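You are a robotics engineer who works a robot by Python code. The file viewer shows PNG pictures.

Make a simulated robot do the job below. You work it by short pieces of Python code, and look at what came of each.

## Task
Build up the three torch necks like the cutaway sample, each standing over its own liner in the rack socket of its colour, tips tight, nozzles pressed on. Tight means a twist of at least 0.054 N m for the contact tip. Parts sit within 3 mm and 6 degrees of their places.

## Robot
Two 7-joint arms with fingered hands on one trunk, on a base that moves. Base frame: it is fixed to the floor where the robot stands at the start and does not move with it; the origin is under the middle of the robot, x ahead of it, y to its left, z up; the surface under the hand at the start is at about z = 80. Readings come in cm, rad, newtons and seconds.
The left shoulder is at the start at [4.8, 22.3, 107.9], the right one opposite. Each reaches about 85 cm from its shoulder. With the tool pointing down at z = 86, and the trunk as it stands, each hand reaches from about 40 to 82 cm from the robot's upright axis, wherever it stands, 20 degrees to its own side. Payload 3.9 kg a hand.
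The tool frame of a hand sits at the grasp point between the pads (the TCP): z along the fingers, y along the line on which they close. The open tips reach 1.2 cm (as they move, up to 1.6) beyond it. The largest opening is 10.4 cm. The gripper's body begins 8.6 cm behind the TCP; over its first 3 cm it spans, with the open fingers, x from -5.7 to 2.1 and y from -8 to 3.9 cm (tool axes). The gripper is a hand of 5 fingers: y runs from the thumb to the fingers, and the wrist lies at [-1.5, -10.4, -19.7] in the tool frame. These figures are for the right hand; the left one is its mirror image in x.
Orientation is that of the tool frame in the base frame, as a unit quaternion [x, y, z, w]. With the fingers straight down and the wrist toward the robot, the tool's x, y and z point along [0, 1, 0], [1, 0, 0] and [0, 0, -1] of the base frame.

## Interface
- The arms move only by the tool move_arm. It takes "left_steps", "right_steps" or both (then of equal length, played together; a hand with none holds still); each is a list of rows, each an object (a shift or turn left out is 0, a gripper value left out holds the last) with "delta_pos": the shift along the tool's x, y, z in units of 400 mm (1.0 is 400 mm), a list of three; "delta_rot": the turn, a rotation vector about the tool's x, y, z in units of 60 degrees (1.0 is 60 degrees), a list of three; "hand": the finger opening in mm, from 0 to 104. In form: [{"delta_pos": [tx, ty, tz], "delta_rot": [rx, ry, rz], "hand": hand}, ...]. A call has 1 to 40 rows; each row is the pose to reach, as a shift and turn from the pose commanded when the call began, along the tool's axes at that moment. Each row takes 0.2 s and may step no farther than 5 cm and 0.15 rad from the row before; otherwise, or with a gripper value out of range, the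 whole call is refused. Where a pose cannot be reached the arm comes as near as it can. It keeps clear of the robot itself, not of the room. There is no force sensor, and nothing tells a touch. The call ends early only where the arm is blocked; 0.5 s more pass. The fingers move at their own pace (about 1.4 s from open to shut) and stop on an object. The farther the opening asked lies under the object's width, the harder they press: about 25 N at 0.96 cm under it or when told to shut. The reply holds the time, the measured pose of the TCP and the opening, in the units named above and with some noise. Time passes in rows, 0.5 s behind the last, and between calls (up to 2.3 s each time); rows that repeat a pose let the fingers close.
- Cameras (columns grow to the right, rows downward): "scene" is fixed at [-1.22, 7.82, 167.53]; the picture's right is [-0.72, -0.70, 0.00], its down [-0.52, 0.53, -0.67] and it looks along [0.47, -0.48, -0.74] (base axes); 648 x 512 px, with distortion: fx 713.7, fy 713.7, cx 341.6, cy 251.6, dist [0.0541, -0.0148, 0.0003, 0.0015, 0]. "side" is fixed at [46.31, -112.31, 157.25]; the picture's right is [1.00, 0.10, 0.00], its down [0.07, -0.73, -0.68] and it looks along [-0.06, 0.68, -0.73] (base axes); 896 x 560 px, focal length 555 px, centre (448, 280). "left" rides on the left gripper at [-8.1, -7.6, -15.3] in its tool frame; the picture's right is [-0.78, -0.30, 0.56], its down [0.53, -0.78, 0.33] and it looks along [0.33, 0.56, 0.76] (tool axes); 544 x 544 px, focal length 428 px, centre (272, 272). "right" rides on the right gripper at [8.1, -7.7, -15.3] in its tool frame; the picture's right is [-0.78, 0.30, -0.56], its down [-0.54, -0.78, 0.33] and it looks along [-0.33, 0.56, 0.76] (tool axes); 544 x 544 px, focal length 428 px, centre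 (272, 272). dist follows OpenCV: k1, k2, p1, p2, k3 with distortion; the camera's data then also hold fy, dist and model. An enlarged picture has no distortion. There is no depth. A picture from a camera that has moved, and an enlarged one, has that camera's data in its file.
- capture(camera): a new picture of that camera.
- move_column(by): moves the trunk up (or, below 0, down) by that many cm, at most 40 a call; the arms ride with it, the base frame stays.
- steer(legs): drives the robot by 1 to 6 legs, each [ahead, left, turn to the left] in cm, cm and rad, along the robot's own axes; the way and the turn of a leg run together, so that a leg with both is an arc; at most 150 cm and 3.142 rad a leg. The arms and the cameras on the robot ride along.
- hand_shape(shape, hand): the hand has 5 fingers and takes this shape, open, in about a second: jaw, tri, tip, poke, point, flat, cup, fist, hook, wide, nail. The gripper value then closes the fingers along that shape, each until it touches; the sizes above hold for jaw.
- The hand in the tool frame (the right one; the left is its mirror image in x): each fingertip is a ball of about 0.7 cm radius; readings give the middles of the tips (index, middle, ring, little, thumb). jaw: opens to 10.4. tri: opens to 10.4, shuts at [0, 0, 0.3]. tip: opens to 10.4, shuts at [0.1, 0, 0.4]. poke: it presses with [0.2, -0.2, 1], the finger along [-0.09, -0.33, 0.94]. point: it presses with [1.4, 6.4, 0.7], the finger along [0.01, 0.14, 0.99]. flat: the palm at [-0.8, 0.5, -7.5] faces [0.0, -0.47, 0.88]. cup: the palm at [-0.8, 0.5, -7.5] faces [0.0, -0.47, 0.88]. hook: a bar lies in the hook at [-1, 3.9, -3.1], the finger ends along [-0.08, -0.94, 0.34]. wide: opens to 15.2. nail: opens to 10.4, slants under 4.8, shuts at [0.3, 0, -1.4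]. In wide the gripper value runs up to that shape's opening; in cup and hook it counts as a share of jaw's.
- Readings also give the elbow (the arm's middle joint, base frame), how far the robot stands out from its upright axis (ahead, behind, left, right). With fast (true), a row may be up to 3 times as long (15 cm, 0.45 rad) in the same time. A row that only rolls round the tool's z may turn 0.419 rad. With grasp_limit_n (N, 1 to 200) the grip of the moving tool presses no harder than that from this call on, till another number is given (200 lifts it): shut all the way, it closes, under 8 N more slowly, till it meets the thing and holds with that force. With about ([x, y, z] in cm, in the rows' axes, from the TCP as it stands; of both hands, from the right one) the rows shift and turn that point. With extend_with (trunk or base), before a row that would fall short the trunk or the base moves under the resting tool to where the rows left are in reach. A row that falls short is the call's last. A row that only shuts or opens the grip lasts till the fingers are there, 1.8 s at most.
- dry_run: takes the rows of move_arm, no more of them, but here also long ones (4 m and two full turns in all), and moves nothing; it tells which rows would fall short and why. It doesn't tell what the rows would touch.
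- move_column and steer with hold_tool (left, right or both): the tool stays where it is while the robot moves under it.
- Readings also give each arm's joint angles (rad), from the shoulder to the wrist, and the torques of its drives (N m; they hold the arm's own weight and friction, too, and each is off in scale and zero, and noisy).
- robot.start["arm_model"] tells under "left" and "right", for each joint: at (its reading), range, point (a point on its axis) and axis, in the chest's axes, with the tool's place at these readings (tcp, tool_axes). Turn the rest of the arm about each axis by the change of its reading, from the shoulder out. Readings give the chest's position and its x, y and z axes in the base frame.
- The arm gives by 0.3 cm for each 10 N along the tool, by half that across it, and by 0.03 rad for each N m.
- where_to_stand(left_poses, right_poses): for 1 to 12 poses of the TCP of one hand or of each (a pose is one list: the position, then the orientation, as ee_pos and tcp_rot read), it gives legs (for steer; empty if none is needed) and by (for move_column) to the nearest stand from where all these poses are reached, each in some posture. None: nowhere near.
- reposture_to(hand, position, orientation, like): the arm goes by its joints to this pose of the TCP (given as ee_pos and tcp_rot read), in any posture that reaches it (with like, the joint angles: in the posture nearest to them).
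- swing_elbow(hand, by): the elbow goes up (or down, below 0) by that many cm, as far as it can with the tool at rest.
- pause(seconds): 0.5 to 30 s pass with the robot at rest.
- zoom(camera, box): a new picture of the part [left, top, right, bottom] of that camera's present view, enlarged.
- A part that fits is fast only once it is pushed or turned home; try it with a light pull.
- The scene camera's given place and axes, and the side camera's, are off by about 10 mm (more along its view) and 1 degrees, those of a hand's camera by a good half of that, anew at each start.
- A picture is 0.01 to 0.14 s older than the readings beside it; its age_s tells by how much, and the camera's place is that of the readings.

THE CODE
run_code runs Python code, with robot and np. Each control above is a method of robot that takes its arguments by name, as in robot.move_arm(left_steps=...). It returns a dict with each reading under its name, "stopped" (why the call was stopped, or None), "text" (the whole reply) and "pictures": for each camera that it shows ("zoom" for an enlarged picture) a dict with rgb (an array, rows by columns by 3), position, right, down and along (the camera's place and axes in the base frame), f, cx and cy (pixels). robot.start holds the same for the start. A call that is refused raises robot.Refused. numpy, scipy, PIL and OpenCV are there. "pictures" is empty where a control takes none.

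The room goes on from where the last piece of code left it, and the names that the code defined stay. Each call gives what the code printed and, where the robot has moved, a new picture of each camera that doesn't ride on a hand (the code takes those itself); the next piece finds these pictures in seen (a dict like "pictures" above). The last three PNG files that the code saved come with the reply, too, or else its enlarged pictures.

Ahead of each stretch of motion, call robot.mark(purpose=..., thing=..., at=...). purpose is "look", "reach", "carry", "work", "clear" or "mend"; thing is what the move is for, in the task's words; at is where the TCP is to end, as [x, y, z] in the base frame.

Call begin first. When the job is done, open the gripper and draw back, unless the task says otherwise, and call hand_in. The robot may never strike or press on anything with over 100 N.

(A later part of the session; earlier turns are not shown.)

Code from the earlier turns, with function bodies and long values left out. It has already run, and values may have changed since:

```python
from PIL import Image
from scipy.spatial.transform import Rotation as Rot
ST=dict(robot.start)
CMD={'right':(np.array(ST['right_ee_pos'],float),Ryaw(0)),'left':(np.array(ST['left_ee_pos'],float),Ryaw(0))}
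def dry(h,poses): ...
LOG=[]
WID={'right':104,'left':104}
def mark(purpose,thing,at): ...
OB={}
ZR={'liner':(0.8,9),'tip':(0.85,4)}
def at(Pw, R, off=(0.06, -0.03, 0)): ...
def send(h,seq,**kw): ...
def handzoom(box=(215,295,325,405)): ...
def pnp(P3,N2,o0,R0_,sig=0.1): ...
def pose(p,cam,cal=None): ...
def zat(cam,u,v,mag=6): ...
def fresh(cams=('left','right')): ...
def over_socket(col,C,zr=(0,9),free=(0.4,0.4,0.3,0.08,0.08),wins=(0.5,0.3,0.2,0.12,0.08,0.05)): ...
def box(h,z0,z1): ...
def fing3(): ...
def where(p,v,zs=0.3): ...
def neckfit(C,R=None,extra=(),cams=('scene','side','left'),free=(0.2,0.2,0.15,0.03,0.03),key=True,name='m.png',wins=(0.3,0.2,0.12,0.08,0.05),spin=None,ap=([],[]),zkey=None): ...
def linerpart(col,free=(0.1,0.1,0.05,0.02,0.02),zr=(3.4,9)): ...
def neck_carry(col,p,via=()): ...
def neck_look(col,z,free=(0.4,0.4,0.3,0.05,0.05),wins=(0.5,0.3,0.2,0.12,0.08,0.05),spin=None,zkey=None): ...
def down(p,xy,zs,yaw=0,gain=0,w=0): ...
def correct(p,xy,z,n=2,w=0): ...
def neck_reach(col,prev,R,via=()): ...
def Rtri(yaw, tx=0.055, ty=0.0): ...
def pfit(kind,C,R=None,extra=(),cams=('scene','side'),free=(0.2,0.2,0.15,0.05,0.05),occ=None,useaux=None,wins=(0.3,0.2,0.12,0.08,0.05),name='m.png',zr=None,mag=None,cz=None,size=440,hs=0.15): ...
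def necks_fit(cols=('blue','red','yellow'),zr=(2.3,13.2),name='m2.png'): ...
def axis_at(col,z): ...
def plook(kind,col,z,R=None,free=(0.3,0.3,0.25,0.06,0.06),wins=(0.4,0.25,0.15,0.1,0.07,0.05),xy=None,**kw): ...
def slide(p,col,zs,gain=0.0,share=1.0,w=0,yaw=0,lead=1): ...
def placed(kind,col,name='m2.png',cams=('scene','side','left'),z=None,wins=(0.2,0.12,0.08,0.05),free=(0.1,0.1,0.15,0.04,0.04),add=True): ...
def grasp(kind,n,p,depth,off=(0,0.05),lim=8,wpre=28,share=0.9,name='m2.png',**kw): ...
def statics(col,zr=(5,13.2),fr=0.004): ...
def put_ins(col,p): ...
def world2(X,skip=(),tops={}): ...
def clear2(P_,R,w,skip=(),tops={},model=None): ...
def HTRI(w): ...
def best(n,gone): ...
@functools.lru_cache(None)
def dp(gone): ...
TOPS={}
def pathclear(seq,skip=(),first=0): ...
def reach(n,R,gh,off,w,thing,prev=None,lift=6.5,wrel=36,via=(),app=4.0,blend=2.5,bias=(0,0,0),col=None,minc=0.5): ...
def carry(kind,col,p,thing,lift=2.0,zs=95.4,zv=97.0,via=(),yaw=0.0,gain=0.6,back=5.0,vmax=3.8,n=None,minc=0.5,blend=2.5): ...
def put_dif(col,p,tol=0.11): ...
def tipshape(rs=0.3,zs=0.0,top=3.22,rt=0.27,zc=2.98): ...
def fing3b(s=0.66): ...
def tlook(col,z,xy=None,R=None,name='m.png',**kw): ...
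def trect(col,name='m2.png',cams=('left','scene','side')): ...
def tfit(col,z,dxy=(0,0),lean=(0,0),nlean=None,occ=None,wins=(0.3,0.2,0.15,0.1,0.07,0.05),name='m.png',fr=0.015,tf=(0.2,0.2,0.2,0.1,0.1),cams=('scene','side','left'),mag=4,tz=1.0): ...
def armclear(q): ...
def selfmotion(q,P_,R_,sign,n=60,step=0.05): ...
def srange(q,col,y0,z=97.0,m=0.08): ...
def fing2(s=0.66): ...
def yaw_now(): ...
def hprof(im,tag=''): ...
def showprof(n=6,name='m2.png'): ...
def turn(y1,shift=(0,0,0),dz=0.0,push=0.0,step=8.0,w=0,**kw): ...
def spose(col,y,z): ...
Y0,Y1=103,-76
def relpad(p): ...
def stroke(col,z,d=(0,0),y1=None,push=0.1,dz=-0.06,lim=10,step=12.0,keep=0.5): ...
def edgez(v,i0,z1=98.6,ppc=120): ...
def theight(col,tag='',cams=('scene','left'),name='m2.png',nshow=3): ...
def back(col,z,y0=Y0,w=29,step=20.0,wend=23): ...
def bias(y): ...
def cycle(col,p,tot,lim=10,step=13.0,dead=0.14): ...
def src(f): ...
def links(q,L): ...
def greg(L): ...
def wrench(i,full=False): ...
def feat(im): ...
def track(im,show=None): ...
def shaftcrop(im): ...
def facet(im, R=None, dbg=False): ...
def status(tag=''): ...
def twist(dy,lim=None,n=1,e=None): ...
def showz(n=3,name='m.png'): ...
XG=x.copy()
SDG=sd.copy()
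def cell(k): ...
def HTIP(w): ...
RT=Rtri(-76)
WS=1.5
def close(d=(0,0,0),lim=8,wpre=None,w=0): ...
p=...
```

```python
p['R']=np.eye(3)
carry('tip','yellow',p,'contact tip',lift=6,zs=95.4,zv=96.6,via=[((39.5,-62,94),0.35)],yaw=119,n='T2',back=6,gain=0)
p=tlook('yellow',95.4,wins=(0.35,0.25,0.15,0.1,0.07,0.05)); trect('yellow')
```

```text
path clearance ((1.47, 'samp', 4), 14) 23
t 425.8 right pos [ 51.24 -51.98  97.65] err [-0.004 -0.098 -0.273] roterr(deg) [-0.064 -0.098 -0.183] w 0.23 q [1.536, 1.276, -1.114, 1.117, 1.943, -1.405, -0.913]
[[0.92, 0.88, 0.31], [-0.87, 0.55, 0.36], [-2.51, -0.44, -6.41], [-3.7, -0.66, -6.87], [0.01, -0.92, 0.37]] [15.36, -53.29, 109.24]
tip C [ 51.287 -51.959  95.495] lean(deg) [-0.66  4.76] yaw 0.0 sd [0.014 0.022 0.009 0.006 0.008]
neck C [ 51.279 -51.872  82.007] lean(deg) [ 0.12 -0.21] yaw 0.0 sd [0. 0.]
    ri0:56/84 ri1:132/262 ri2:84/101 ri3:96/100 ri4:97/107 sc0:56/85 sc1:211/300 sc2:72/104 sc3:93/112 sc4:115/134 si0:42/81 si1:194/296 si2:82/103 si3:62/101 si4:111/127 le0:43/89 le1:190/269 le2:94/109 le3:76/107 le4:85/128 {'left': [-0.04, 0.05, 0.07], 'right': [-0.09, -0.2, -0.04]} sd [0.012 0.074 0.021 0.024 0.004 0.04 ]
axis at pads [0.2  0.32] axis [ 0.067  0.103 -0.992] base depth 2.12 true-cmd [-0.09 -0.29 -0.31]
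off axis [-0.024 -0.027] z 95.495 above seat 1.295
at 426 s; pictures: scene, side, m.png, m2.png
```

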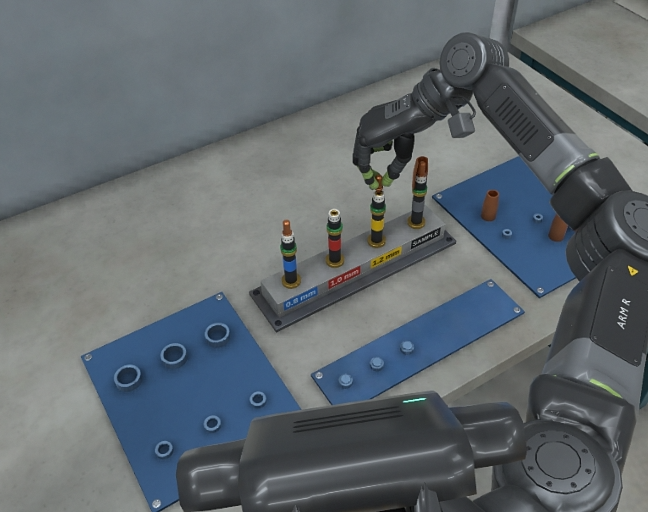

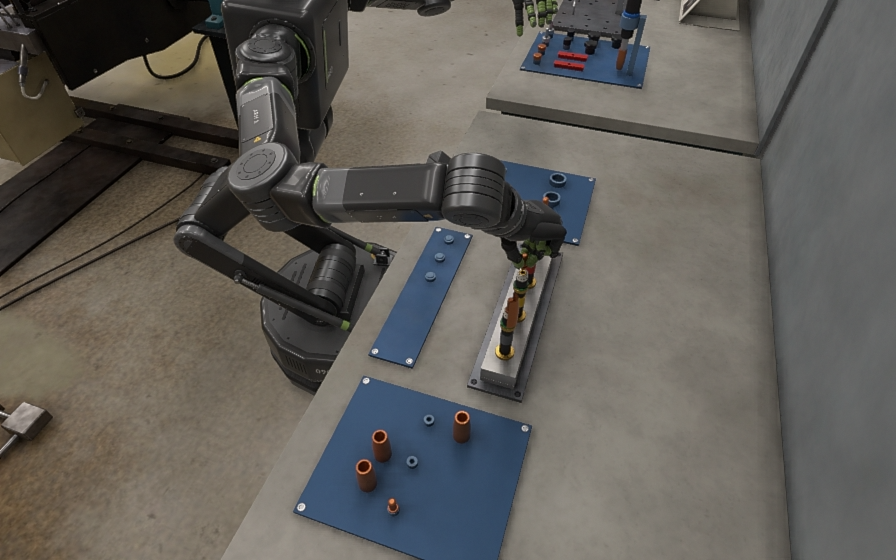

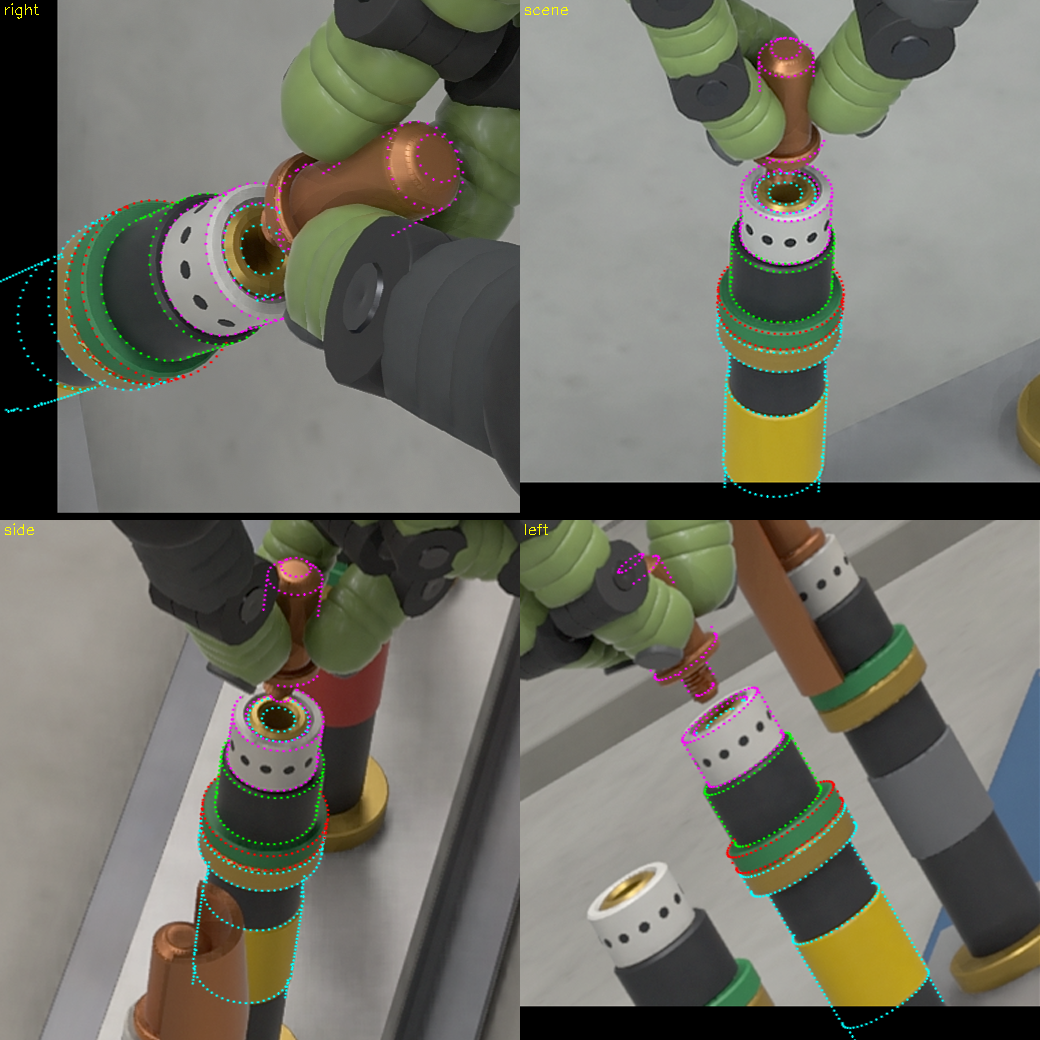

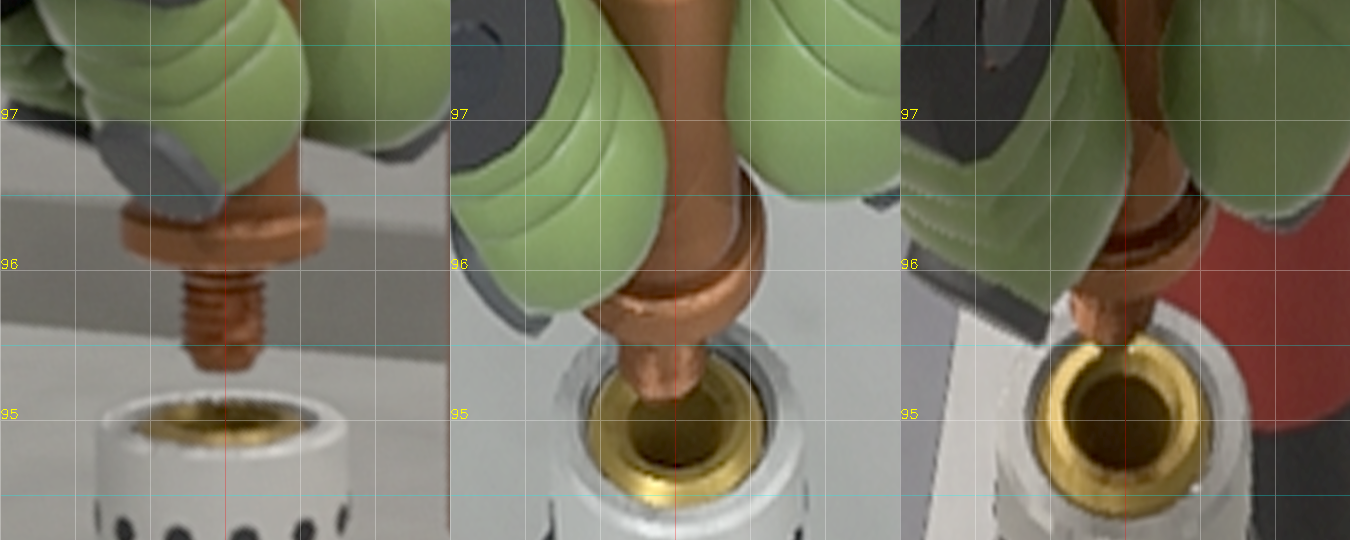

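```python
import io,contextlib
def tbest(col,starts,**kw):
    res=[]
    for dx,dy,z,lx,ly in starts:
        with contextlib.redirect_stdout(io.StringIO()):
            q_=tlook(col,z,xy=axis_at(col,z)[:2]+[dx,dy],R=Rot.from_rotvec(np.radians([-ly,lx,0])).as_matrix(),name='tmp.png',**kw)
        res.append((sum(q_['q'].values()),q_)); print(round(res[-1][0],2),q_['off'][:2].round(2),q_['C'][2].round(2),np.degrees(q_['R'][:2,2]).round(1),q_['q'])
    q_=max(res,key=lambda a:a[0])[1]; return tlook(col,q_['C'][2],xy=q_['C'][:2],R=q_['R'],wins=(0.1,0.07,0.05))
p=tbest('yellow',[(-0.08,0.05,95.3,4,0),(-0.08,0.05,95.3,0,0),(-0.1,0.1,95.35,6,-3),(-0.05,0.15,95.25,3,-4)])
```

```text
1.95 [-0.04  0.11] 95.26 [ 3.1 -2. ] {'right': 0.55, 'scene': 0.56, 'side': 0.47, 'left': 0.37}
1.99 [-0.04  0.2 ] 95.33 [-0.7 -3.4] {'right': 0.52, 'scene': 0.51, 'side': 0.42, 'left': 0.54}
1.8 [-0.14  0.23] 95.39 [ 7.4 -7. ] {'right': 0.52, 'scene': 0.47, 'side': 0.43, 'left': 0.38}
2.03 [-0.05  0.14] 95.26 [ 3.1 -2.5] {'right': 0.57, 'scene': 0.64, 'side': 0.43, 'left': 0.39}
tip C [ 51.26  -51.791  95.264] lean(deg) [ 3.05 -2.5 ] yaw 0.1 sd [0.015 0.02  0.009 0.007 0.008]
neck C [ 51.279 -51.872  82.007] lean(deg) [ 0.12 -0.22] yaw 0.0 sd [0. 0.]
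    ri0:44/89 ri1:50/256 ri2:28/101 ri3:42/100 ri4:42/105 sc0:49/76 sc1:218/293 sc2:78/104 sc3:95/112 sc4:114/129 si0:30/75 si1:194/294 si2:78/103 si3:65/101 si4:108/123 le0:33/83 le1:198/269 le2:82/109 le3:76/107 le4:83/128 {'left': [-0.04, 0.06, 0.07], 'right': [-0.05, 0.0, 0.05]} sd [0.012 0.073 0.021 0.043 0.007 0.071]
axis at pads [-0.06  0.18] axis [-0.07   0.065 -0.995] base depth 2.44 true-cmd [-0.06 -0.1  -0.22]
off axis [-0.05  0.14] z 95.264 above seat 1.064
at 426 s; pictures: tmp.png, m.png
```

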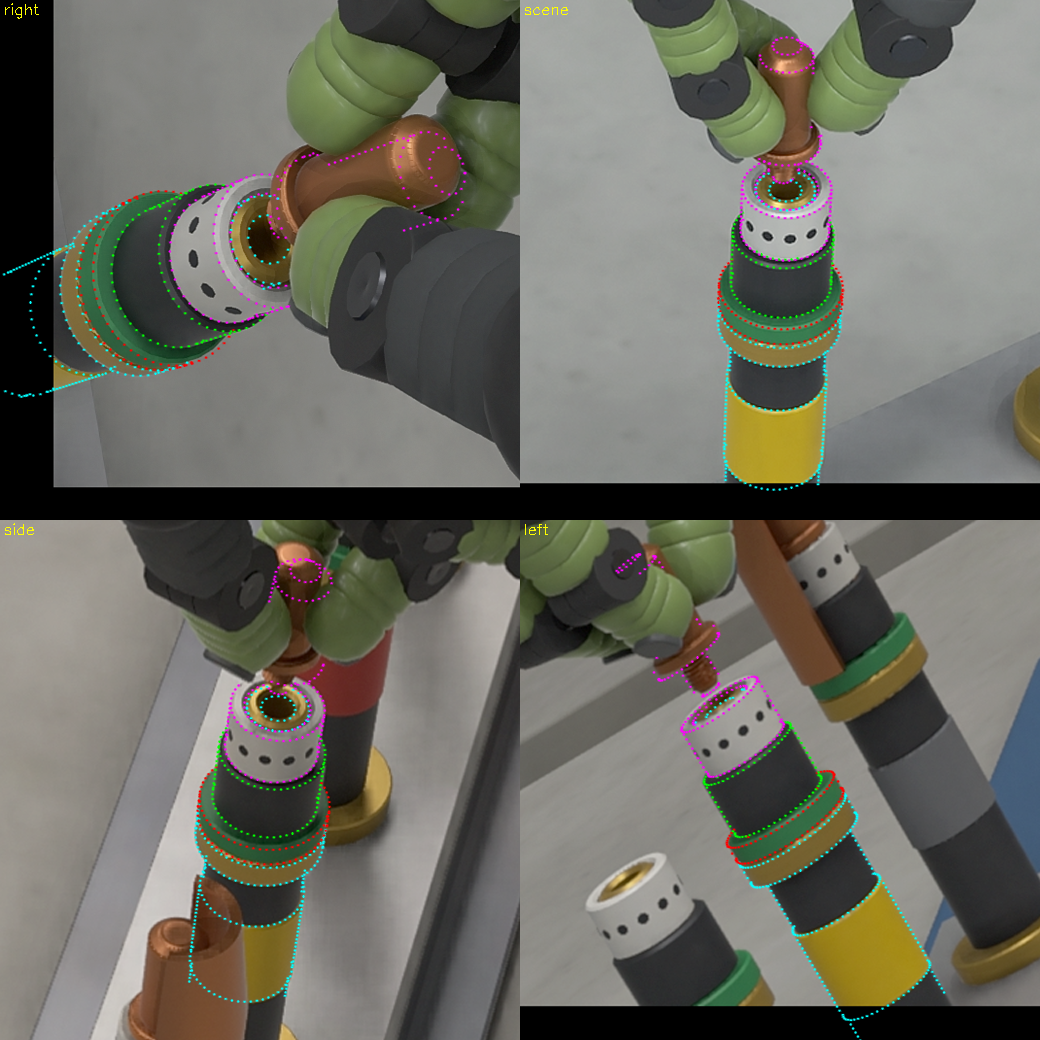

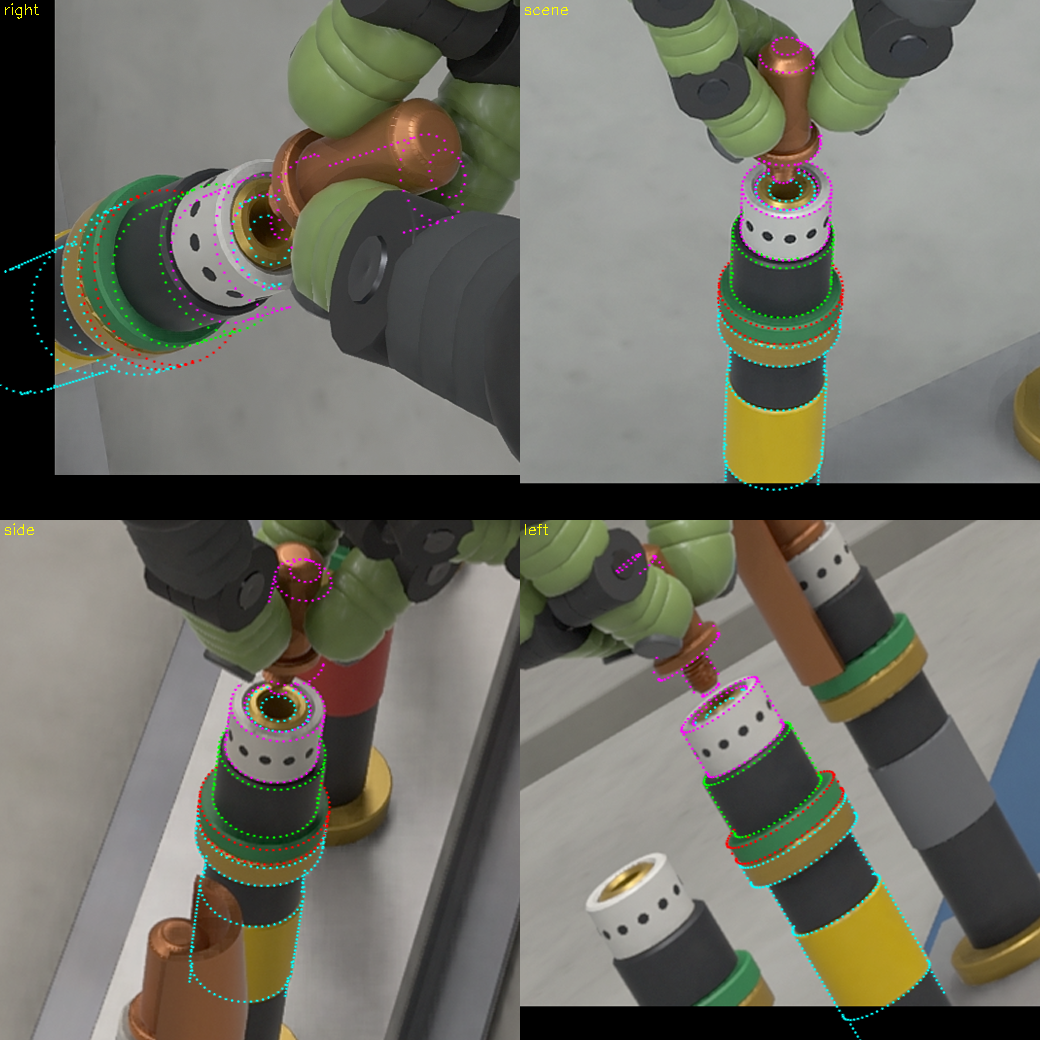

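```python
p=tbest('yellow',[(-0.07,0.12,95.4,1,2),(-0.1,0.15,95.38,1,1.5),(-0.08,0.1,95.42,2,3),(-0.1,0.08,95.36,1.5,4)],wins=(0.25,0.15,0.1,0.07,0.05))
```

```text
2.39 [-0.04  0.05] 95.47 [-0.2  3. ] {'right': 0.69, 'scene': 0.66, 'side': 0.6, 'left': 0.44}
2.43 [-0.07  0.19] 95.37 [0.4 0.6] {'right': 0.67, 'scene': 0.56, 'side': 0.63, 'left': 0.57}
2.29 [-0.08  0.2 ] 95.37 [0.5 0.4] {'right': 0.61, 'scene': 0.61, 'side': 0.52, 'left': 0.55}
2.35 [-0.07  0.18] 95.37 [0.5 0.9] {'right': 0.65, 'scene': 0.54, 'side': 0.6, 'left': 0.56}
tip C [ 51.242 -51.734  95.374] lean(deg) [0.27 0.9 ] yaw -0.0 sd [0.012 0.019 0.008 0.006 0.008]
neck C [ 51.279 -51.872  82.007] lean(deg) [ 0.12 -0.22] yaw 0.0 sd [0. 0.]
    ri0:43/81 ri1:52/257 ri2:27/101 ri3:41/100 ri4:43/104 sc0:48/90 sc1:217/294 sc2:78/104 sc3:96/112 sc4:111/129 si0:49/81 si1:198/298 si2:88/103 si3:67/101 si4:114/129 le0:50/87 le1:192/269 le2:80/109 le3:75/107 le4:90/128 {'left': [-0.04, 0.05, 0.07], 'right': [-0.01, -0.0, -0.05]} sd [0.012 0.074 0.021 0.04  0.007 0.064]
axis at pads [0.19 0.19] axis [ 0.006  0.07  -0.998] base depth 2.23 true-cmd [-0.02 -0.1  -0.32]
off axis [-0.068  0.197] z 95.374 above seat 1.174
at 426 s; pictures: tmp.png, m.png
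```

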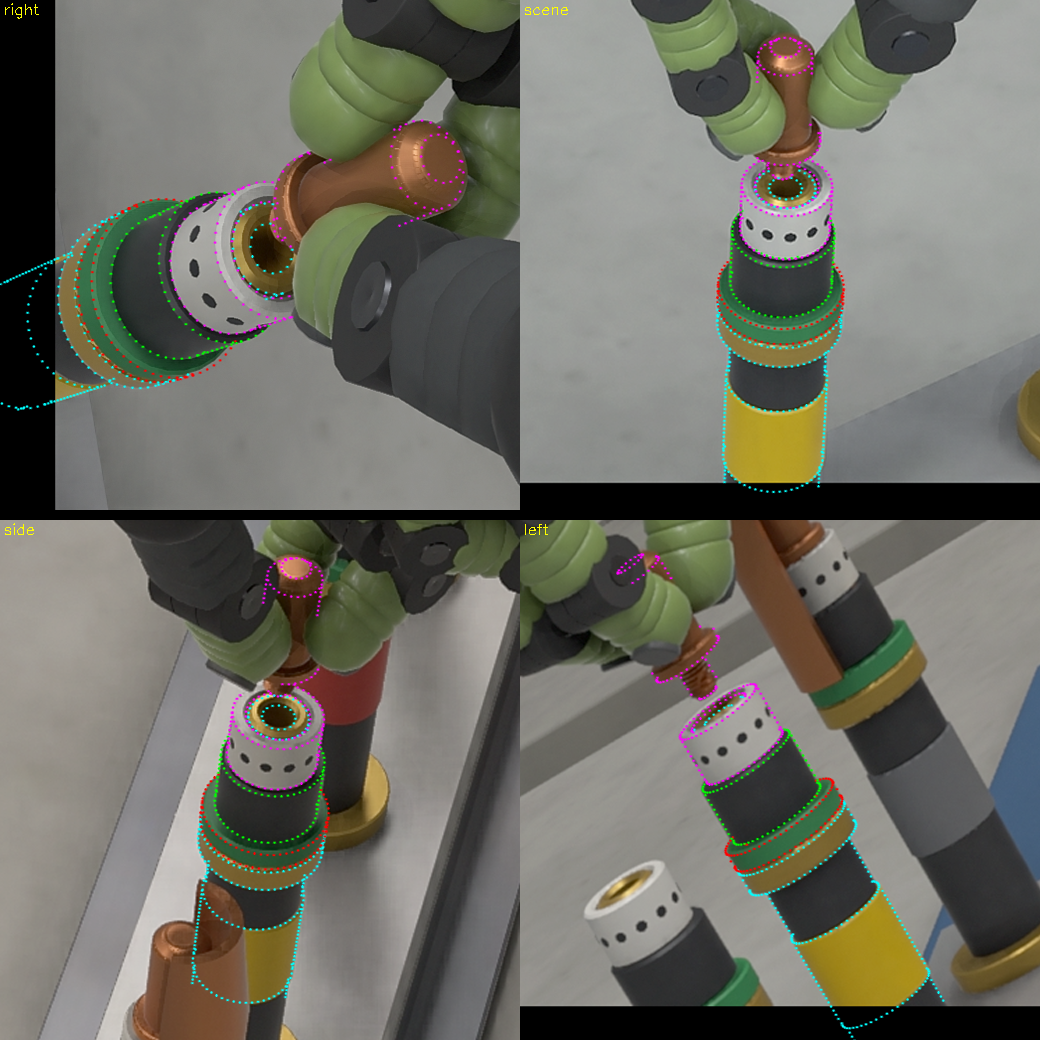

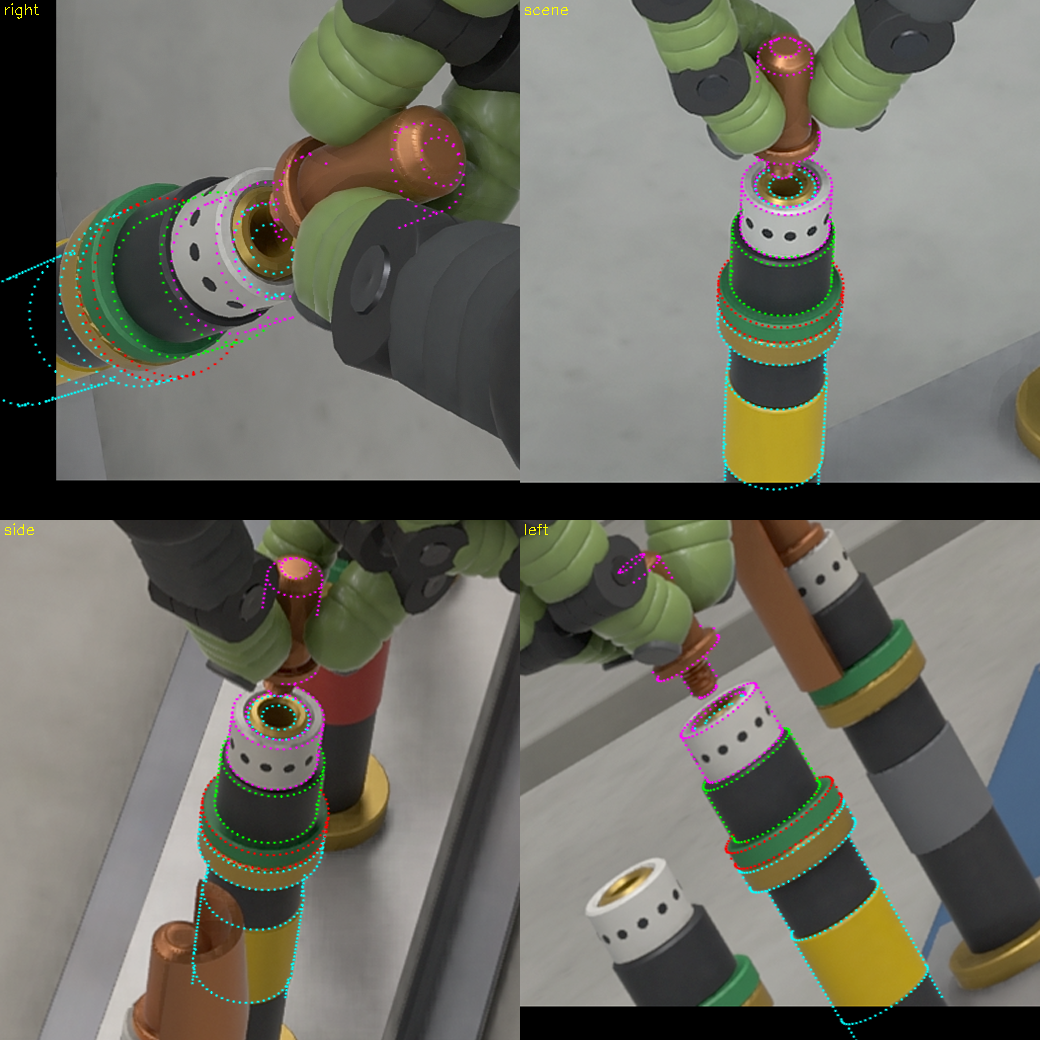

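```python
slide(p,'yellow',[95.25,95.1,95.02],share=0.8,lead=2,gain=0.0,w=WS)
p=tbest('yellow',[(0,0.03,95.02,0.4,0.7),(0,0.12,95.0,0.4,0.5),(0,-0.08,95.05,0.4,1)],wins=(0.25,0.15,0.1,0.07,0.05)); trect('yellow')
```

```text
t 426.6 right pos [ 51.08 -52.08  97.45] err [-0.218 -0.042 -0.119] roterr(deg) [-0.064 -0.098 -0.183] w 0.23 q [1.531, 1.278, -1.112, 1.112, 1.944, -1.403, -0.918]
2.6 [-0.12  0.04] 95.18 [0.3 0.6] {'right': 0.75, 'scene': 0.61, 'side': 0.66, 'left': 0.58}
2.48 [-0.12  0.04] 95.18 [0.3 0.6] {'right': 0.68, 'scene': 0.56, 'side': 0.68, 'left': 0.56}
2.3 [-0.12  0.04] 95.18 [0.5 0.6] {'right': 0.57, 'scene': 0.61, 'side': 0.59, 'left': 0.53}
tip C [ 51.19  -51.889  95.184] lean(deg) [0.41 0.36] yaw -0.0 sd [0.012 0.017 0.008 0.006 0.007]
neck C [ 51.279 -51.872  82.007] lean(deg) [ 0.13 -0.23] yaw 0.0 sd [0. 0.]
    ri0:59/80 ri1:147/246 ri2:79/101 ri3:96/100 ri4:89/92 sc0:54/88 sc1:218/292 sc2:72/104 sc3:95/112 sc4:101/123 si0:48/80 si1:202/289 si2:89/103 si3:69/101 si4:100/117 le0:50/86 le1:187/269 le2:66/109 le3:72/107 le4:87/128 {'left': [-0.07, 0.05, 0.09], 'right': [-0.01, -0.09, -0.05]} sd [0.012 0.073 0.021 0.024 0.004 0.04 ]
axis at pads [0.13 0.28] axis [-0.002  0.065 -0.998] base depth 2.23 true-cmd [-0.23 -0.13 -0.16]
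off axis [-0.12   0.042] z 95.184 above seat 0.984
at 427 s; pictures: scene, side, tmp.png, m.png, m2.png
```

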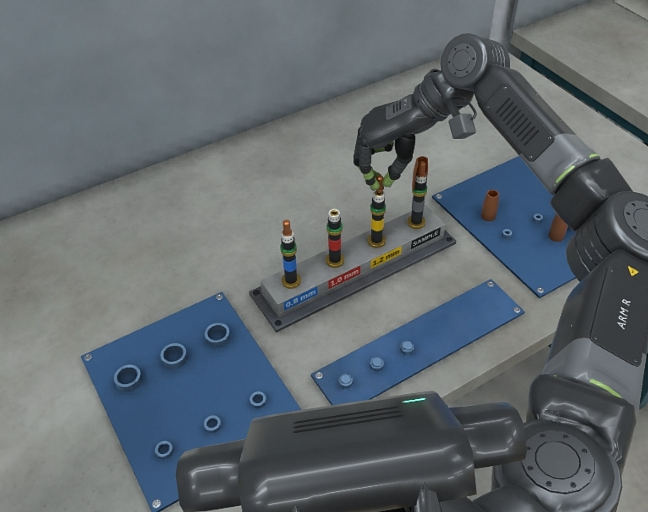

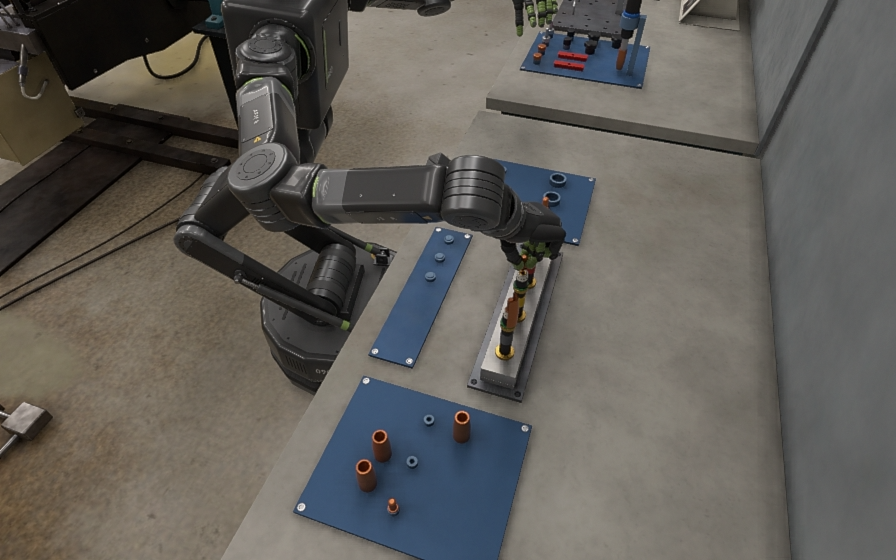

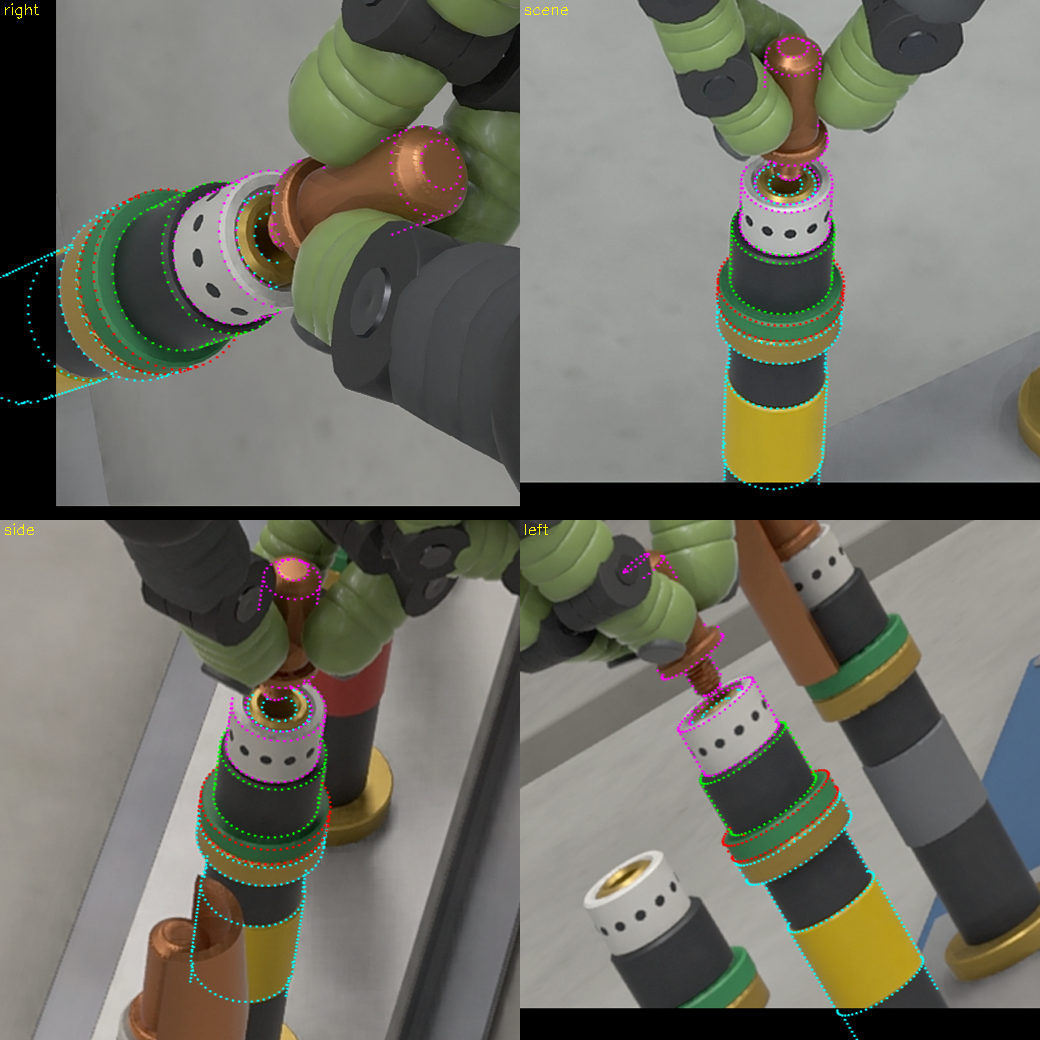

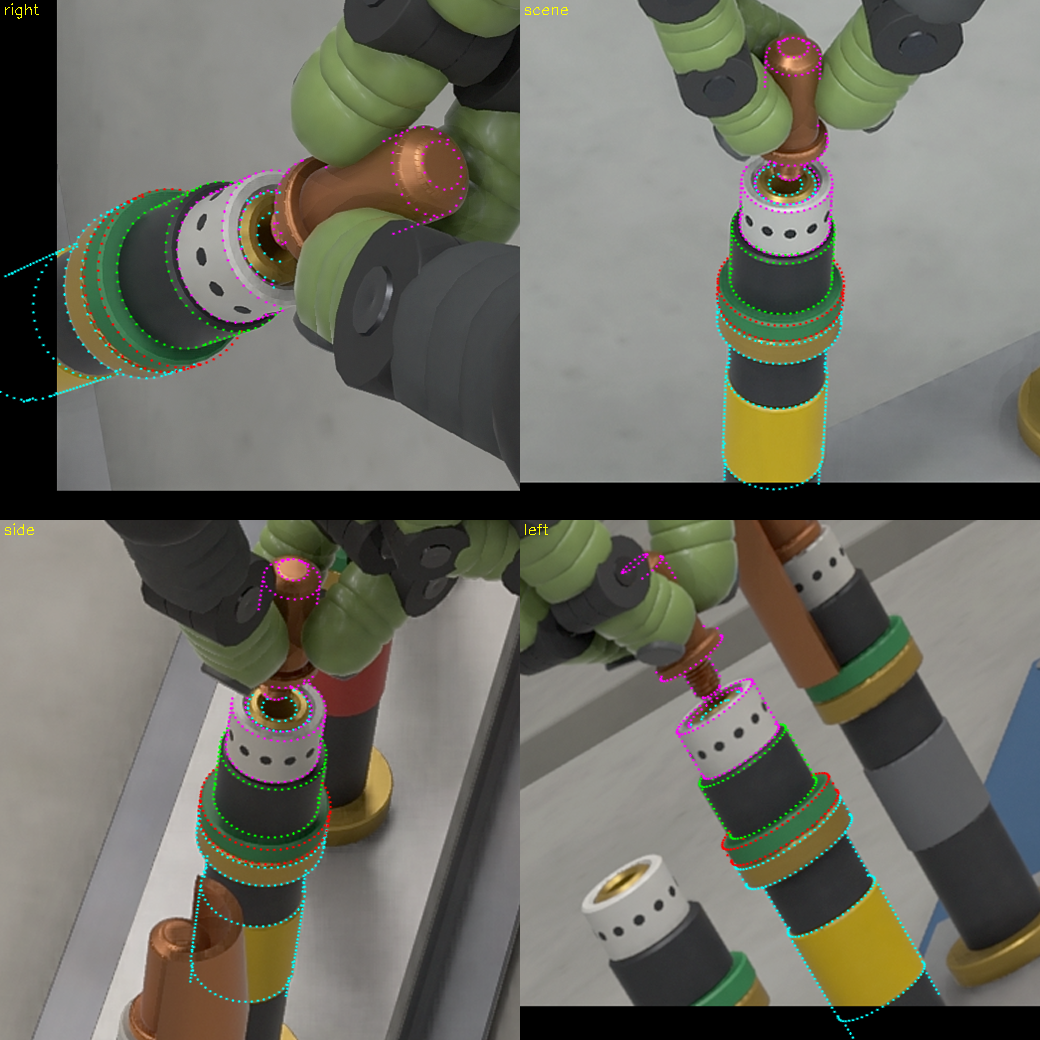

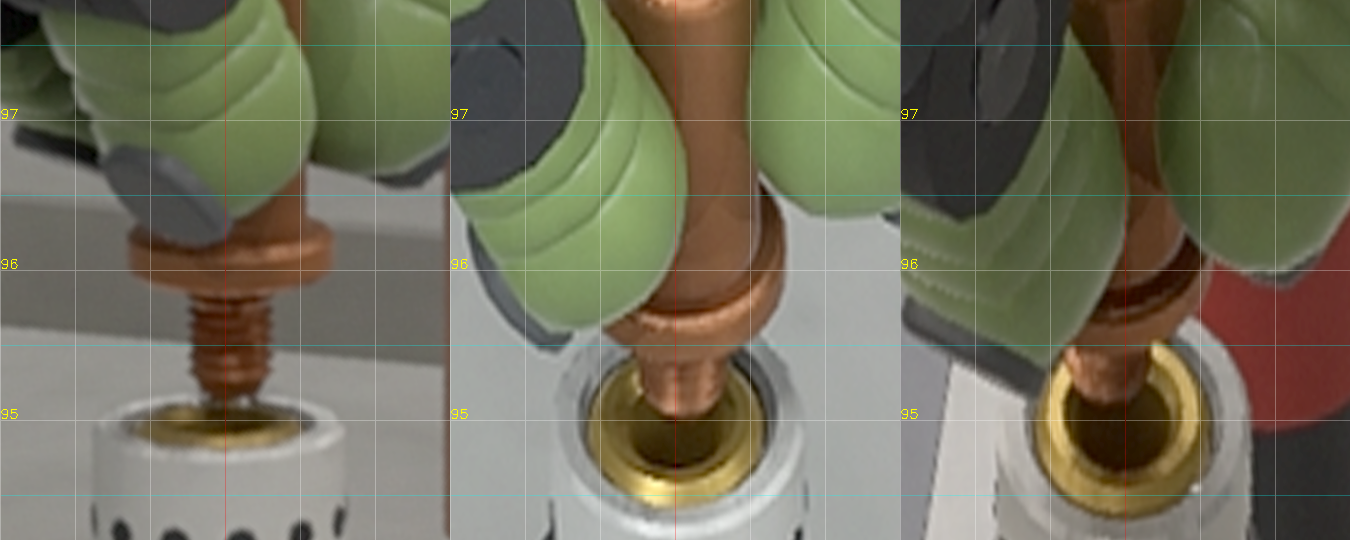

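```python
slide(p,'yellow',[95.1,94.95,94.8,94.68,94.6],share=0.9,w=WS)
p=tfit('yellow',94.66); trect('yellow'); print(ST['right_fingertips'])
def force(L=None):
    L=L or LOG[-1]; Y,J=greg(L); r_=np.array(L['right_joint torques'])-np.hstack([Y,np.eye(7)])@XG[:35]
    return -np.linalg.lstsq(J[:3].T/SDG[:,None],r_/SDG,rcond=None)[0]
print(force().round(1))
```

```text
t 427.8 right pos [ 51.32 -52.22  97.06] err [-0.085 -0.147  0.075] roterr(deg) [-0.064 -0.098 -0.183] w 0.23 q [1.518, 1.274, -1.114, 1.105, 1.948, -1.393, -0.929]
tip C [ 51.329 -51.951  94.637] lean(deg) [0.43 0.29] yaw -0.0 sd [0.016 0.021 0.01  0.007 0.008]
neck C [ 51.26  -51.903  82.013] lean(deg) [ 0.43 -0.16] yaw 0.0 sd [0.009 0.012 0.004 0.001 0.001]
    ri0:56/74 ri1:143/242 ri2:86/100 ri3:95/100 ri4:86/89 sc0:42/81 sc1:220/281 sc2:89/104 sc3:100/111 sc4:87/111 si0:41/70 si1:181/267 si2:78/104 si3:66/102 si4:80/94 le0:44/74 le1:210/263 le2:88/109 le3:81/107 le4:90/118 {'left': [-0.07, 0.08, 0.09], 'right': [0.11, -0.05, -0.09]} sd [0.012 0.071 0.021 0.026 0.004 0.043]
axis at pads [0.3  0.15] axis [-0.003  0.064 -0.998] base depth 2.34 true-cmd [ 0.03 -0.2  -0.01]
neck top pushed [ 0.052 -0.012  0.007] tip in neck [-0.026 -0.012] h 94.629 rel lean [-0.   0.4]
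[[0.92, 0.88, 0.31], [-0.87, 0.55, 0.36], [-2.51, -0.44, -6.41], [-3.7, -0.66, -6.87], [0.01, -0.92, 0.37]]
[-0.4 -0.4  0.3]
at 428 s; pictures: scene, side, m.png, m2.png
```

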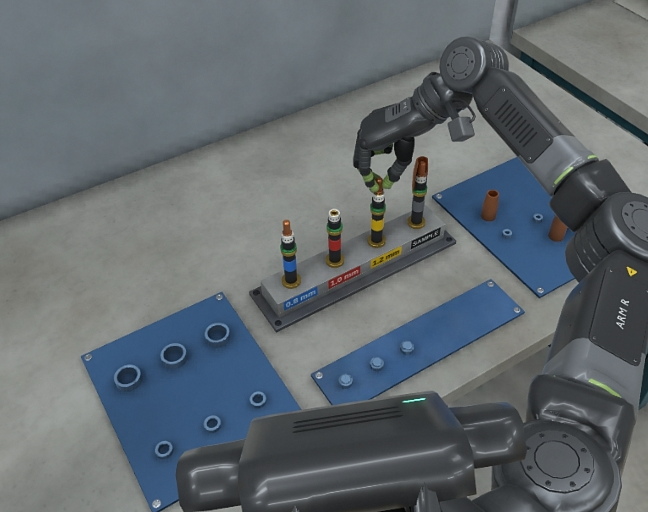

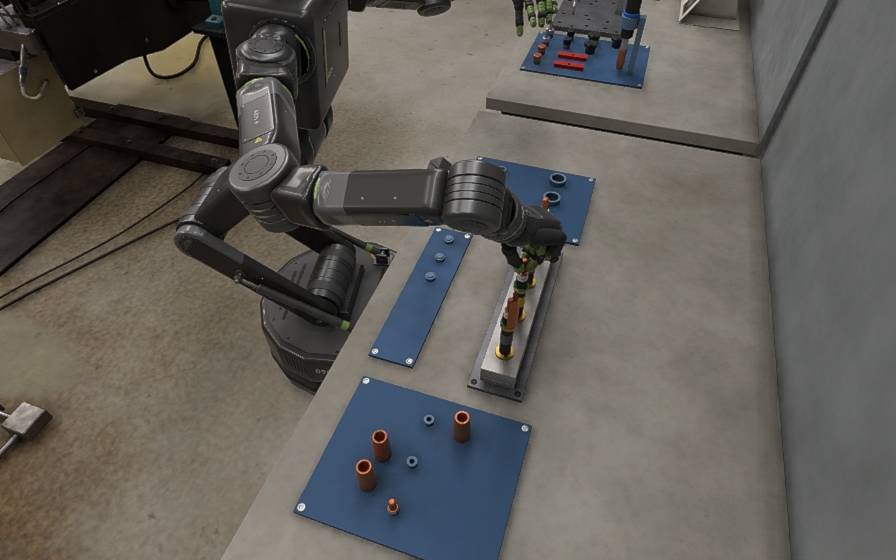

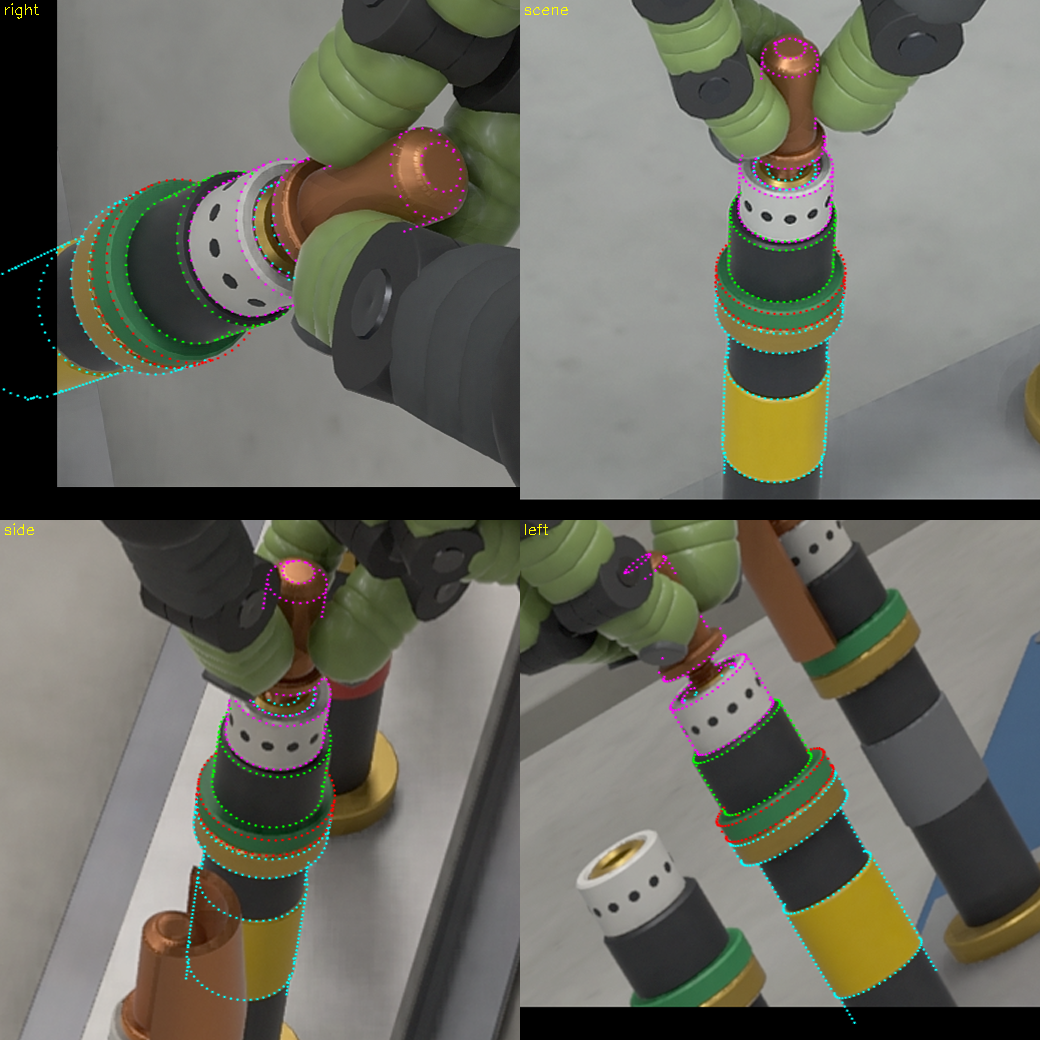

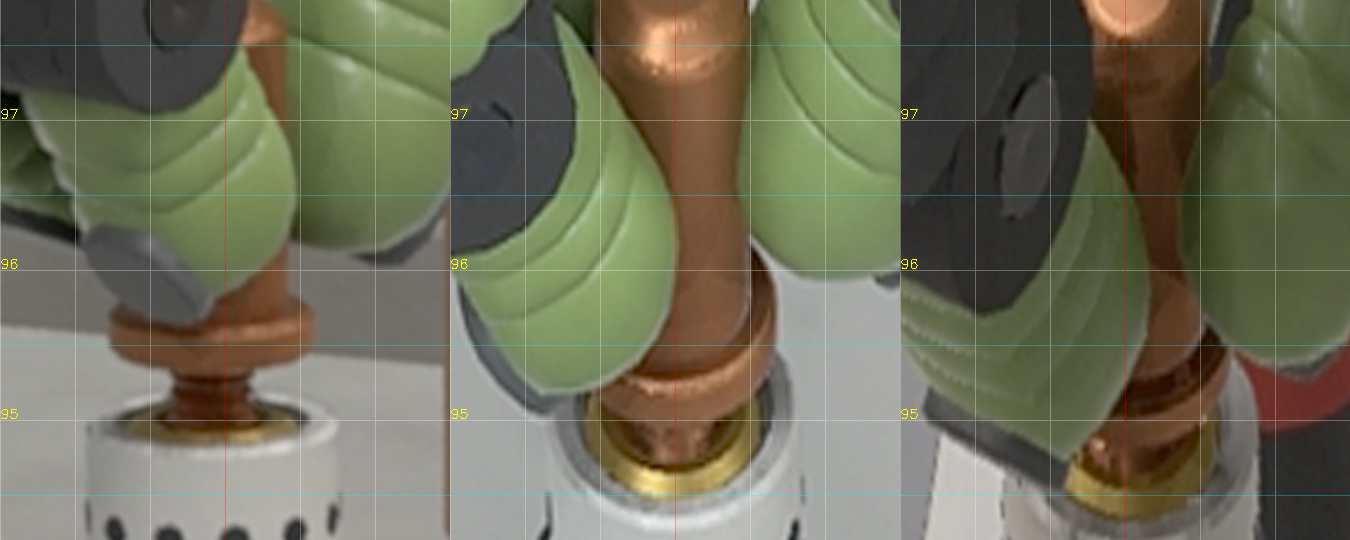

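```python
PCT=np.array([0.03,0.15,0.0])
def spose(col,y,z): R_=Rtri(y); return np.append(axis_at(col,96.7)[:2],z)+bias(y)+[0.03,0.02,0]-R_@PCT,R_
def stroke(col,z,d=(0,0),y1=None,push=0.1,dz=-0.06,lim=5,step=14.0,w=WS):
    c,R=CMD['right']; y=yaw_now(); y1=max(Y1,y-178.5) if y1 is None else y1
    e=c-spose(col,y,z)[0]+R@[d[0],d[1],0]; e[2]=0; pre=[]
    if WID['right']>5:
        if np.linalg.norm(d)>0.02: pre.append((c+R@[d[0],d[1],0],R,13))
        pre.append((c+R@[d[0],d[1],0],R,w))
    for stp in (step,8.3):
        D=y1-y; n=int(np.ceil(abs(D)/stp))+1; st=np.ones(n); st[0]=st[-1]=0.5; g=np.cumsum(st)/st.sum(); seq=list(pre)
        for i,u in enumerate(g):
            P_,R_=spose(col,y+D*u,z+dz*u-push*min(1,(i+1)/2)); seq.append((P_+e*max(0,1-2*u),R_,w))
        t=dry('right',[(a_,b_) for a_,b_,w_ in seq])
        if 'fall short' in t: print(t); raise RuntimeError('reach')
        try: send('right',seq,grasp_limit_n=lim); break
        except robot.Refused as ex: print('refused',str(ex)[:160])
    fresh(); print(ST['right_fingertips'][:2],ST['right_fingertips'][4],ST['right_elbow'],'F',force().round(1))
Y0,Y1=80,-95
c,R=CMD['right']; print(c,spose('yellow',yaw_now(),c[2])[0]); mark('work','contact tip on the yellow neck',c)
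HS=[handzoom().copy()]
stroke('yellow',c[2],push=0.12,dz=-0.04,step=12)
HS.append(handzoom().copy()); tot=43-Y1
Image.fromarray(np.hstack(HS)).save('m3.png')
p=tfit('yellow',94.6)
```

```text
[ 51.405 -52.073  96.985] [ 51.32  -52.105  96.977]
t 430.8 right pos [ 51.15 -51.77  96.92] err [-0.197  0.096  0.103] roterr(deg) [ 0.03  -0.49  -0.259] w 0.32 q [1.712, 1.047, -1.405, 1.436, 0.871, -2.018, 1.831]
[[0.9, 0.85, 0.42], [-0.95, 0.59, 0.32]] [0.01, -0.92, 0.37] [22.25, -49.62, 110.46] F [-0.2  0.7  1.9]
tip C [ 51.321 -51.978  94.572] lean(deg) [-0.85 -2.39] yaw -0.0 sd [0.017 0.03  0.009 0.007 0.011]
neck C [ 51.264 -51.904  82.008] lean(deg) [ 0.2  -0.56] yaw 0.0 sd [0.008 0.012 0.004 0.001 0.001]
    ri0:49/74 ri1:151/238 ri2:76/101 ri3:62/97 ri4:70/84 sc0:30/74 sc1:220/271 sc2:79/104 sc3:97/112 sc4:76/93 si0:27/77 si1:179/273 si2:86/104 si3:68/102 si4:82/105 le0:37/49 le1:208/264 le2:85/109 le3:70/108 le4:80/118 {'left': [-0.04, 0.09, 0.15], 'right': [0.05, 0.02, 0.0]} sd [0.012 0.072 0.021 0.022 0.019 0.048]
axis at pads [0.12 0.28] axis [-0.003  0.096 -0.995] base depth 2.36 true-cmd [-0.15  0.11  0.11]
neck top pushed [ 0.004 -0.102  0.002] tip in neck [0.012 0.048] h 94.569 rel lean [-1.1 -1.8]
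at 431 s; pictures: scene, side, m3.png, m.png
```

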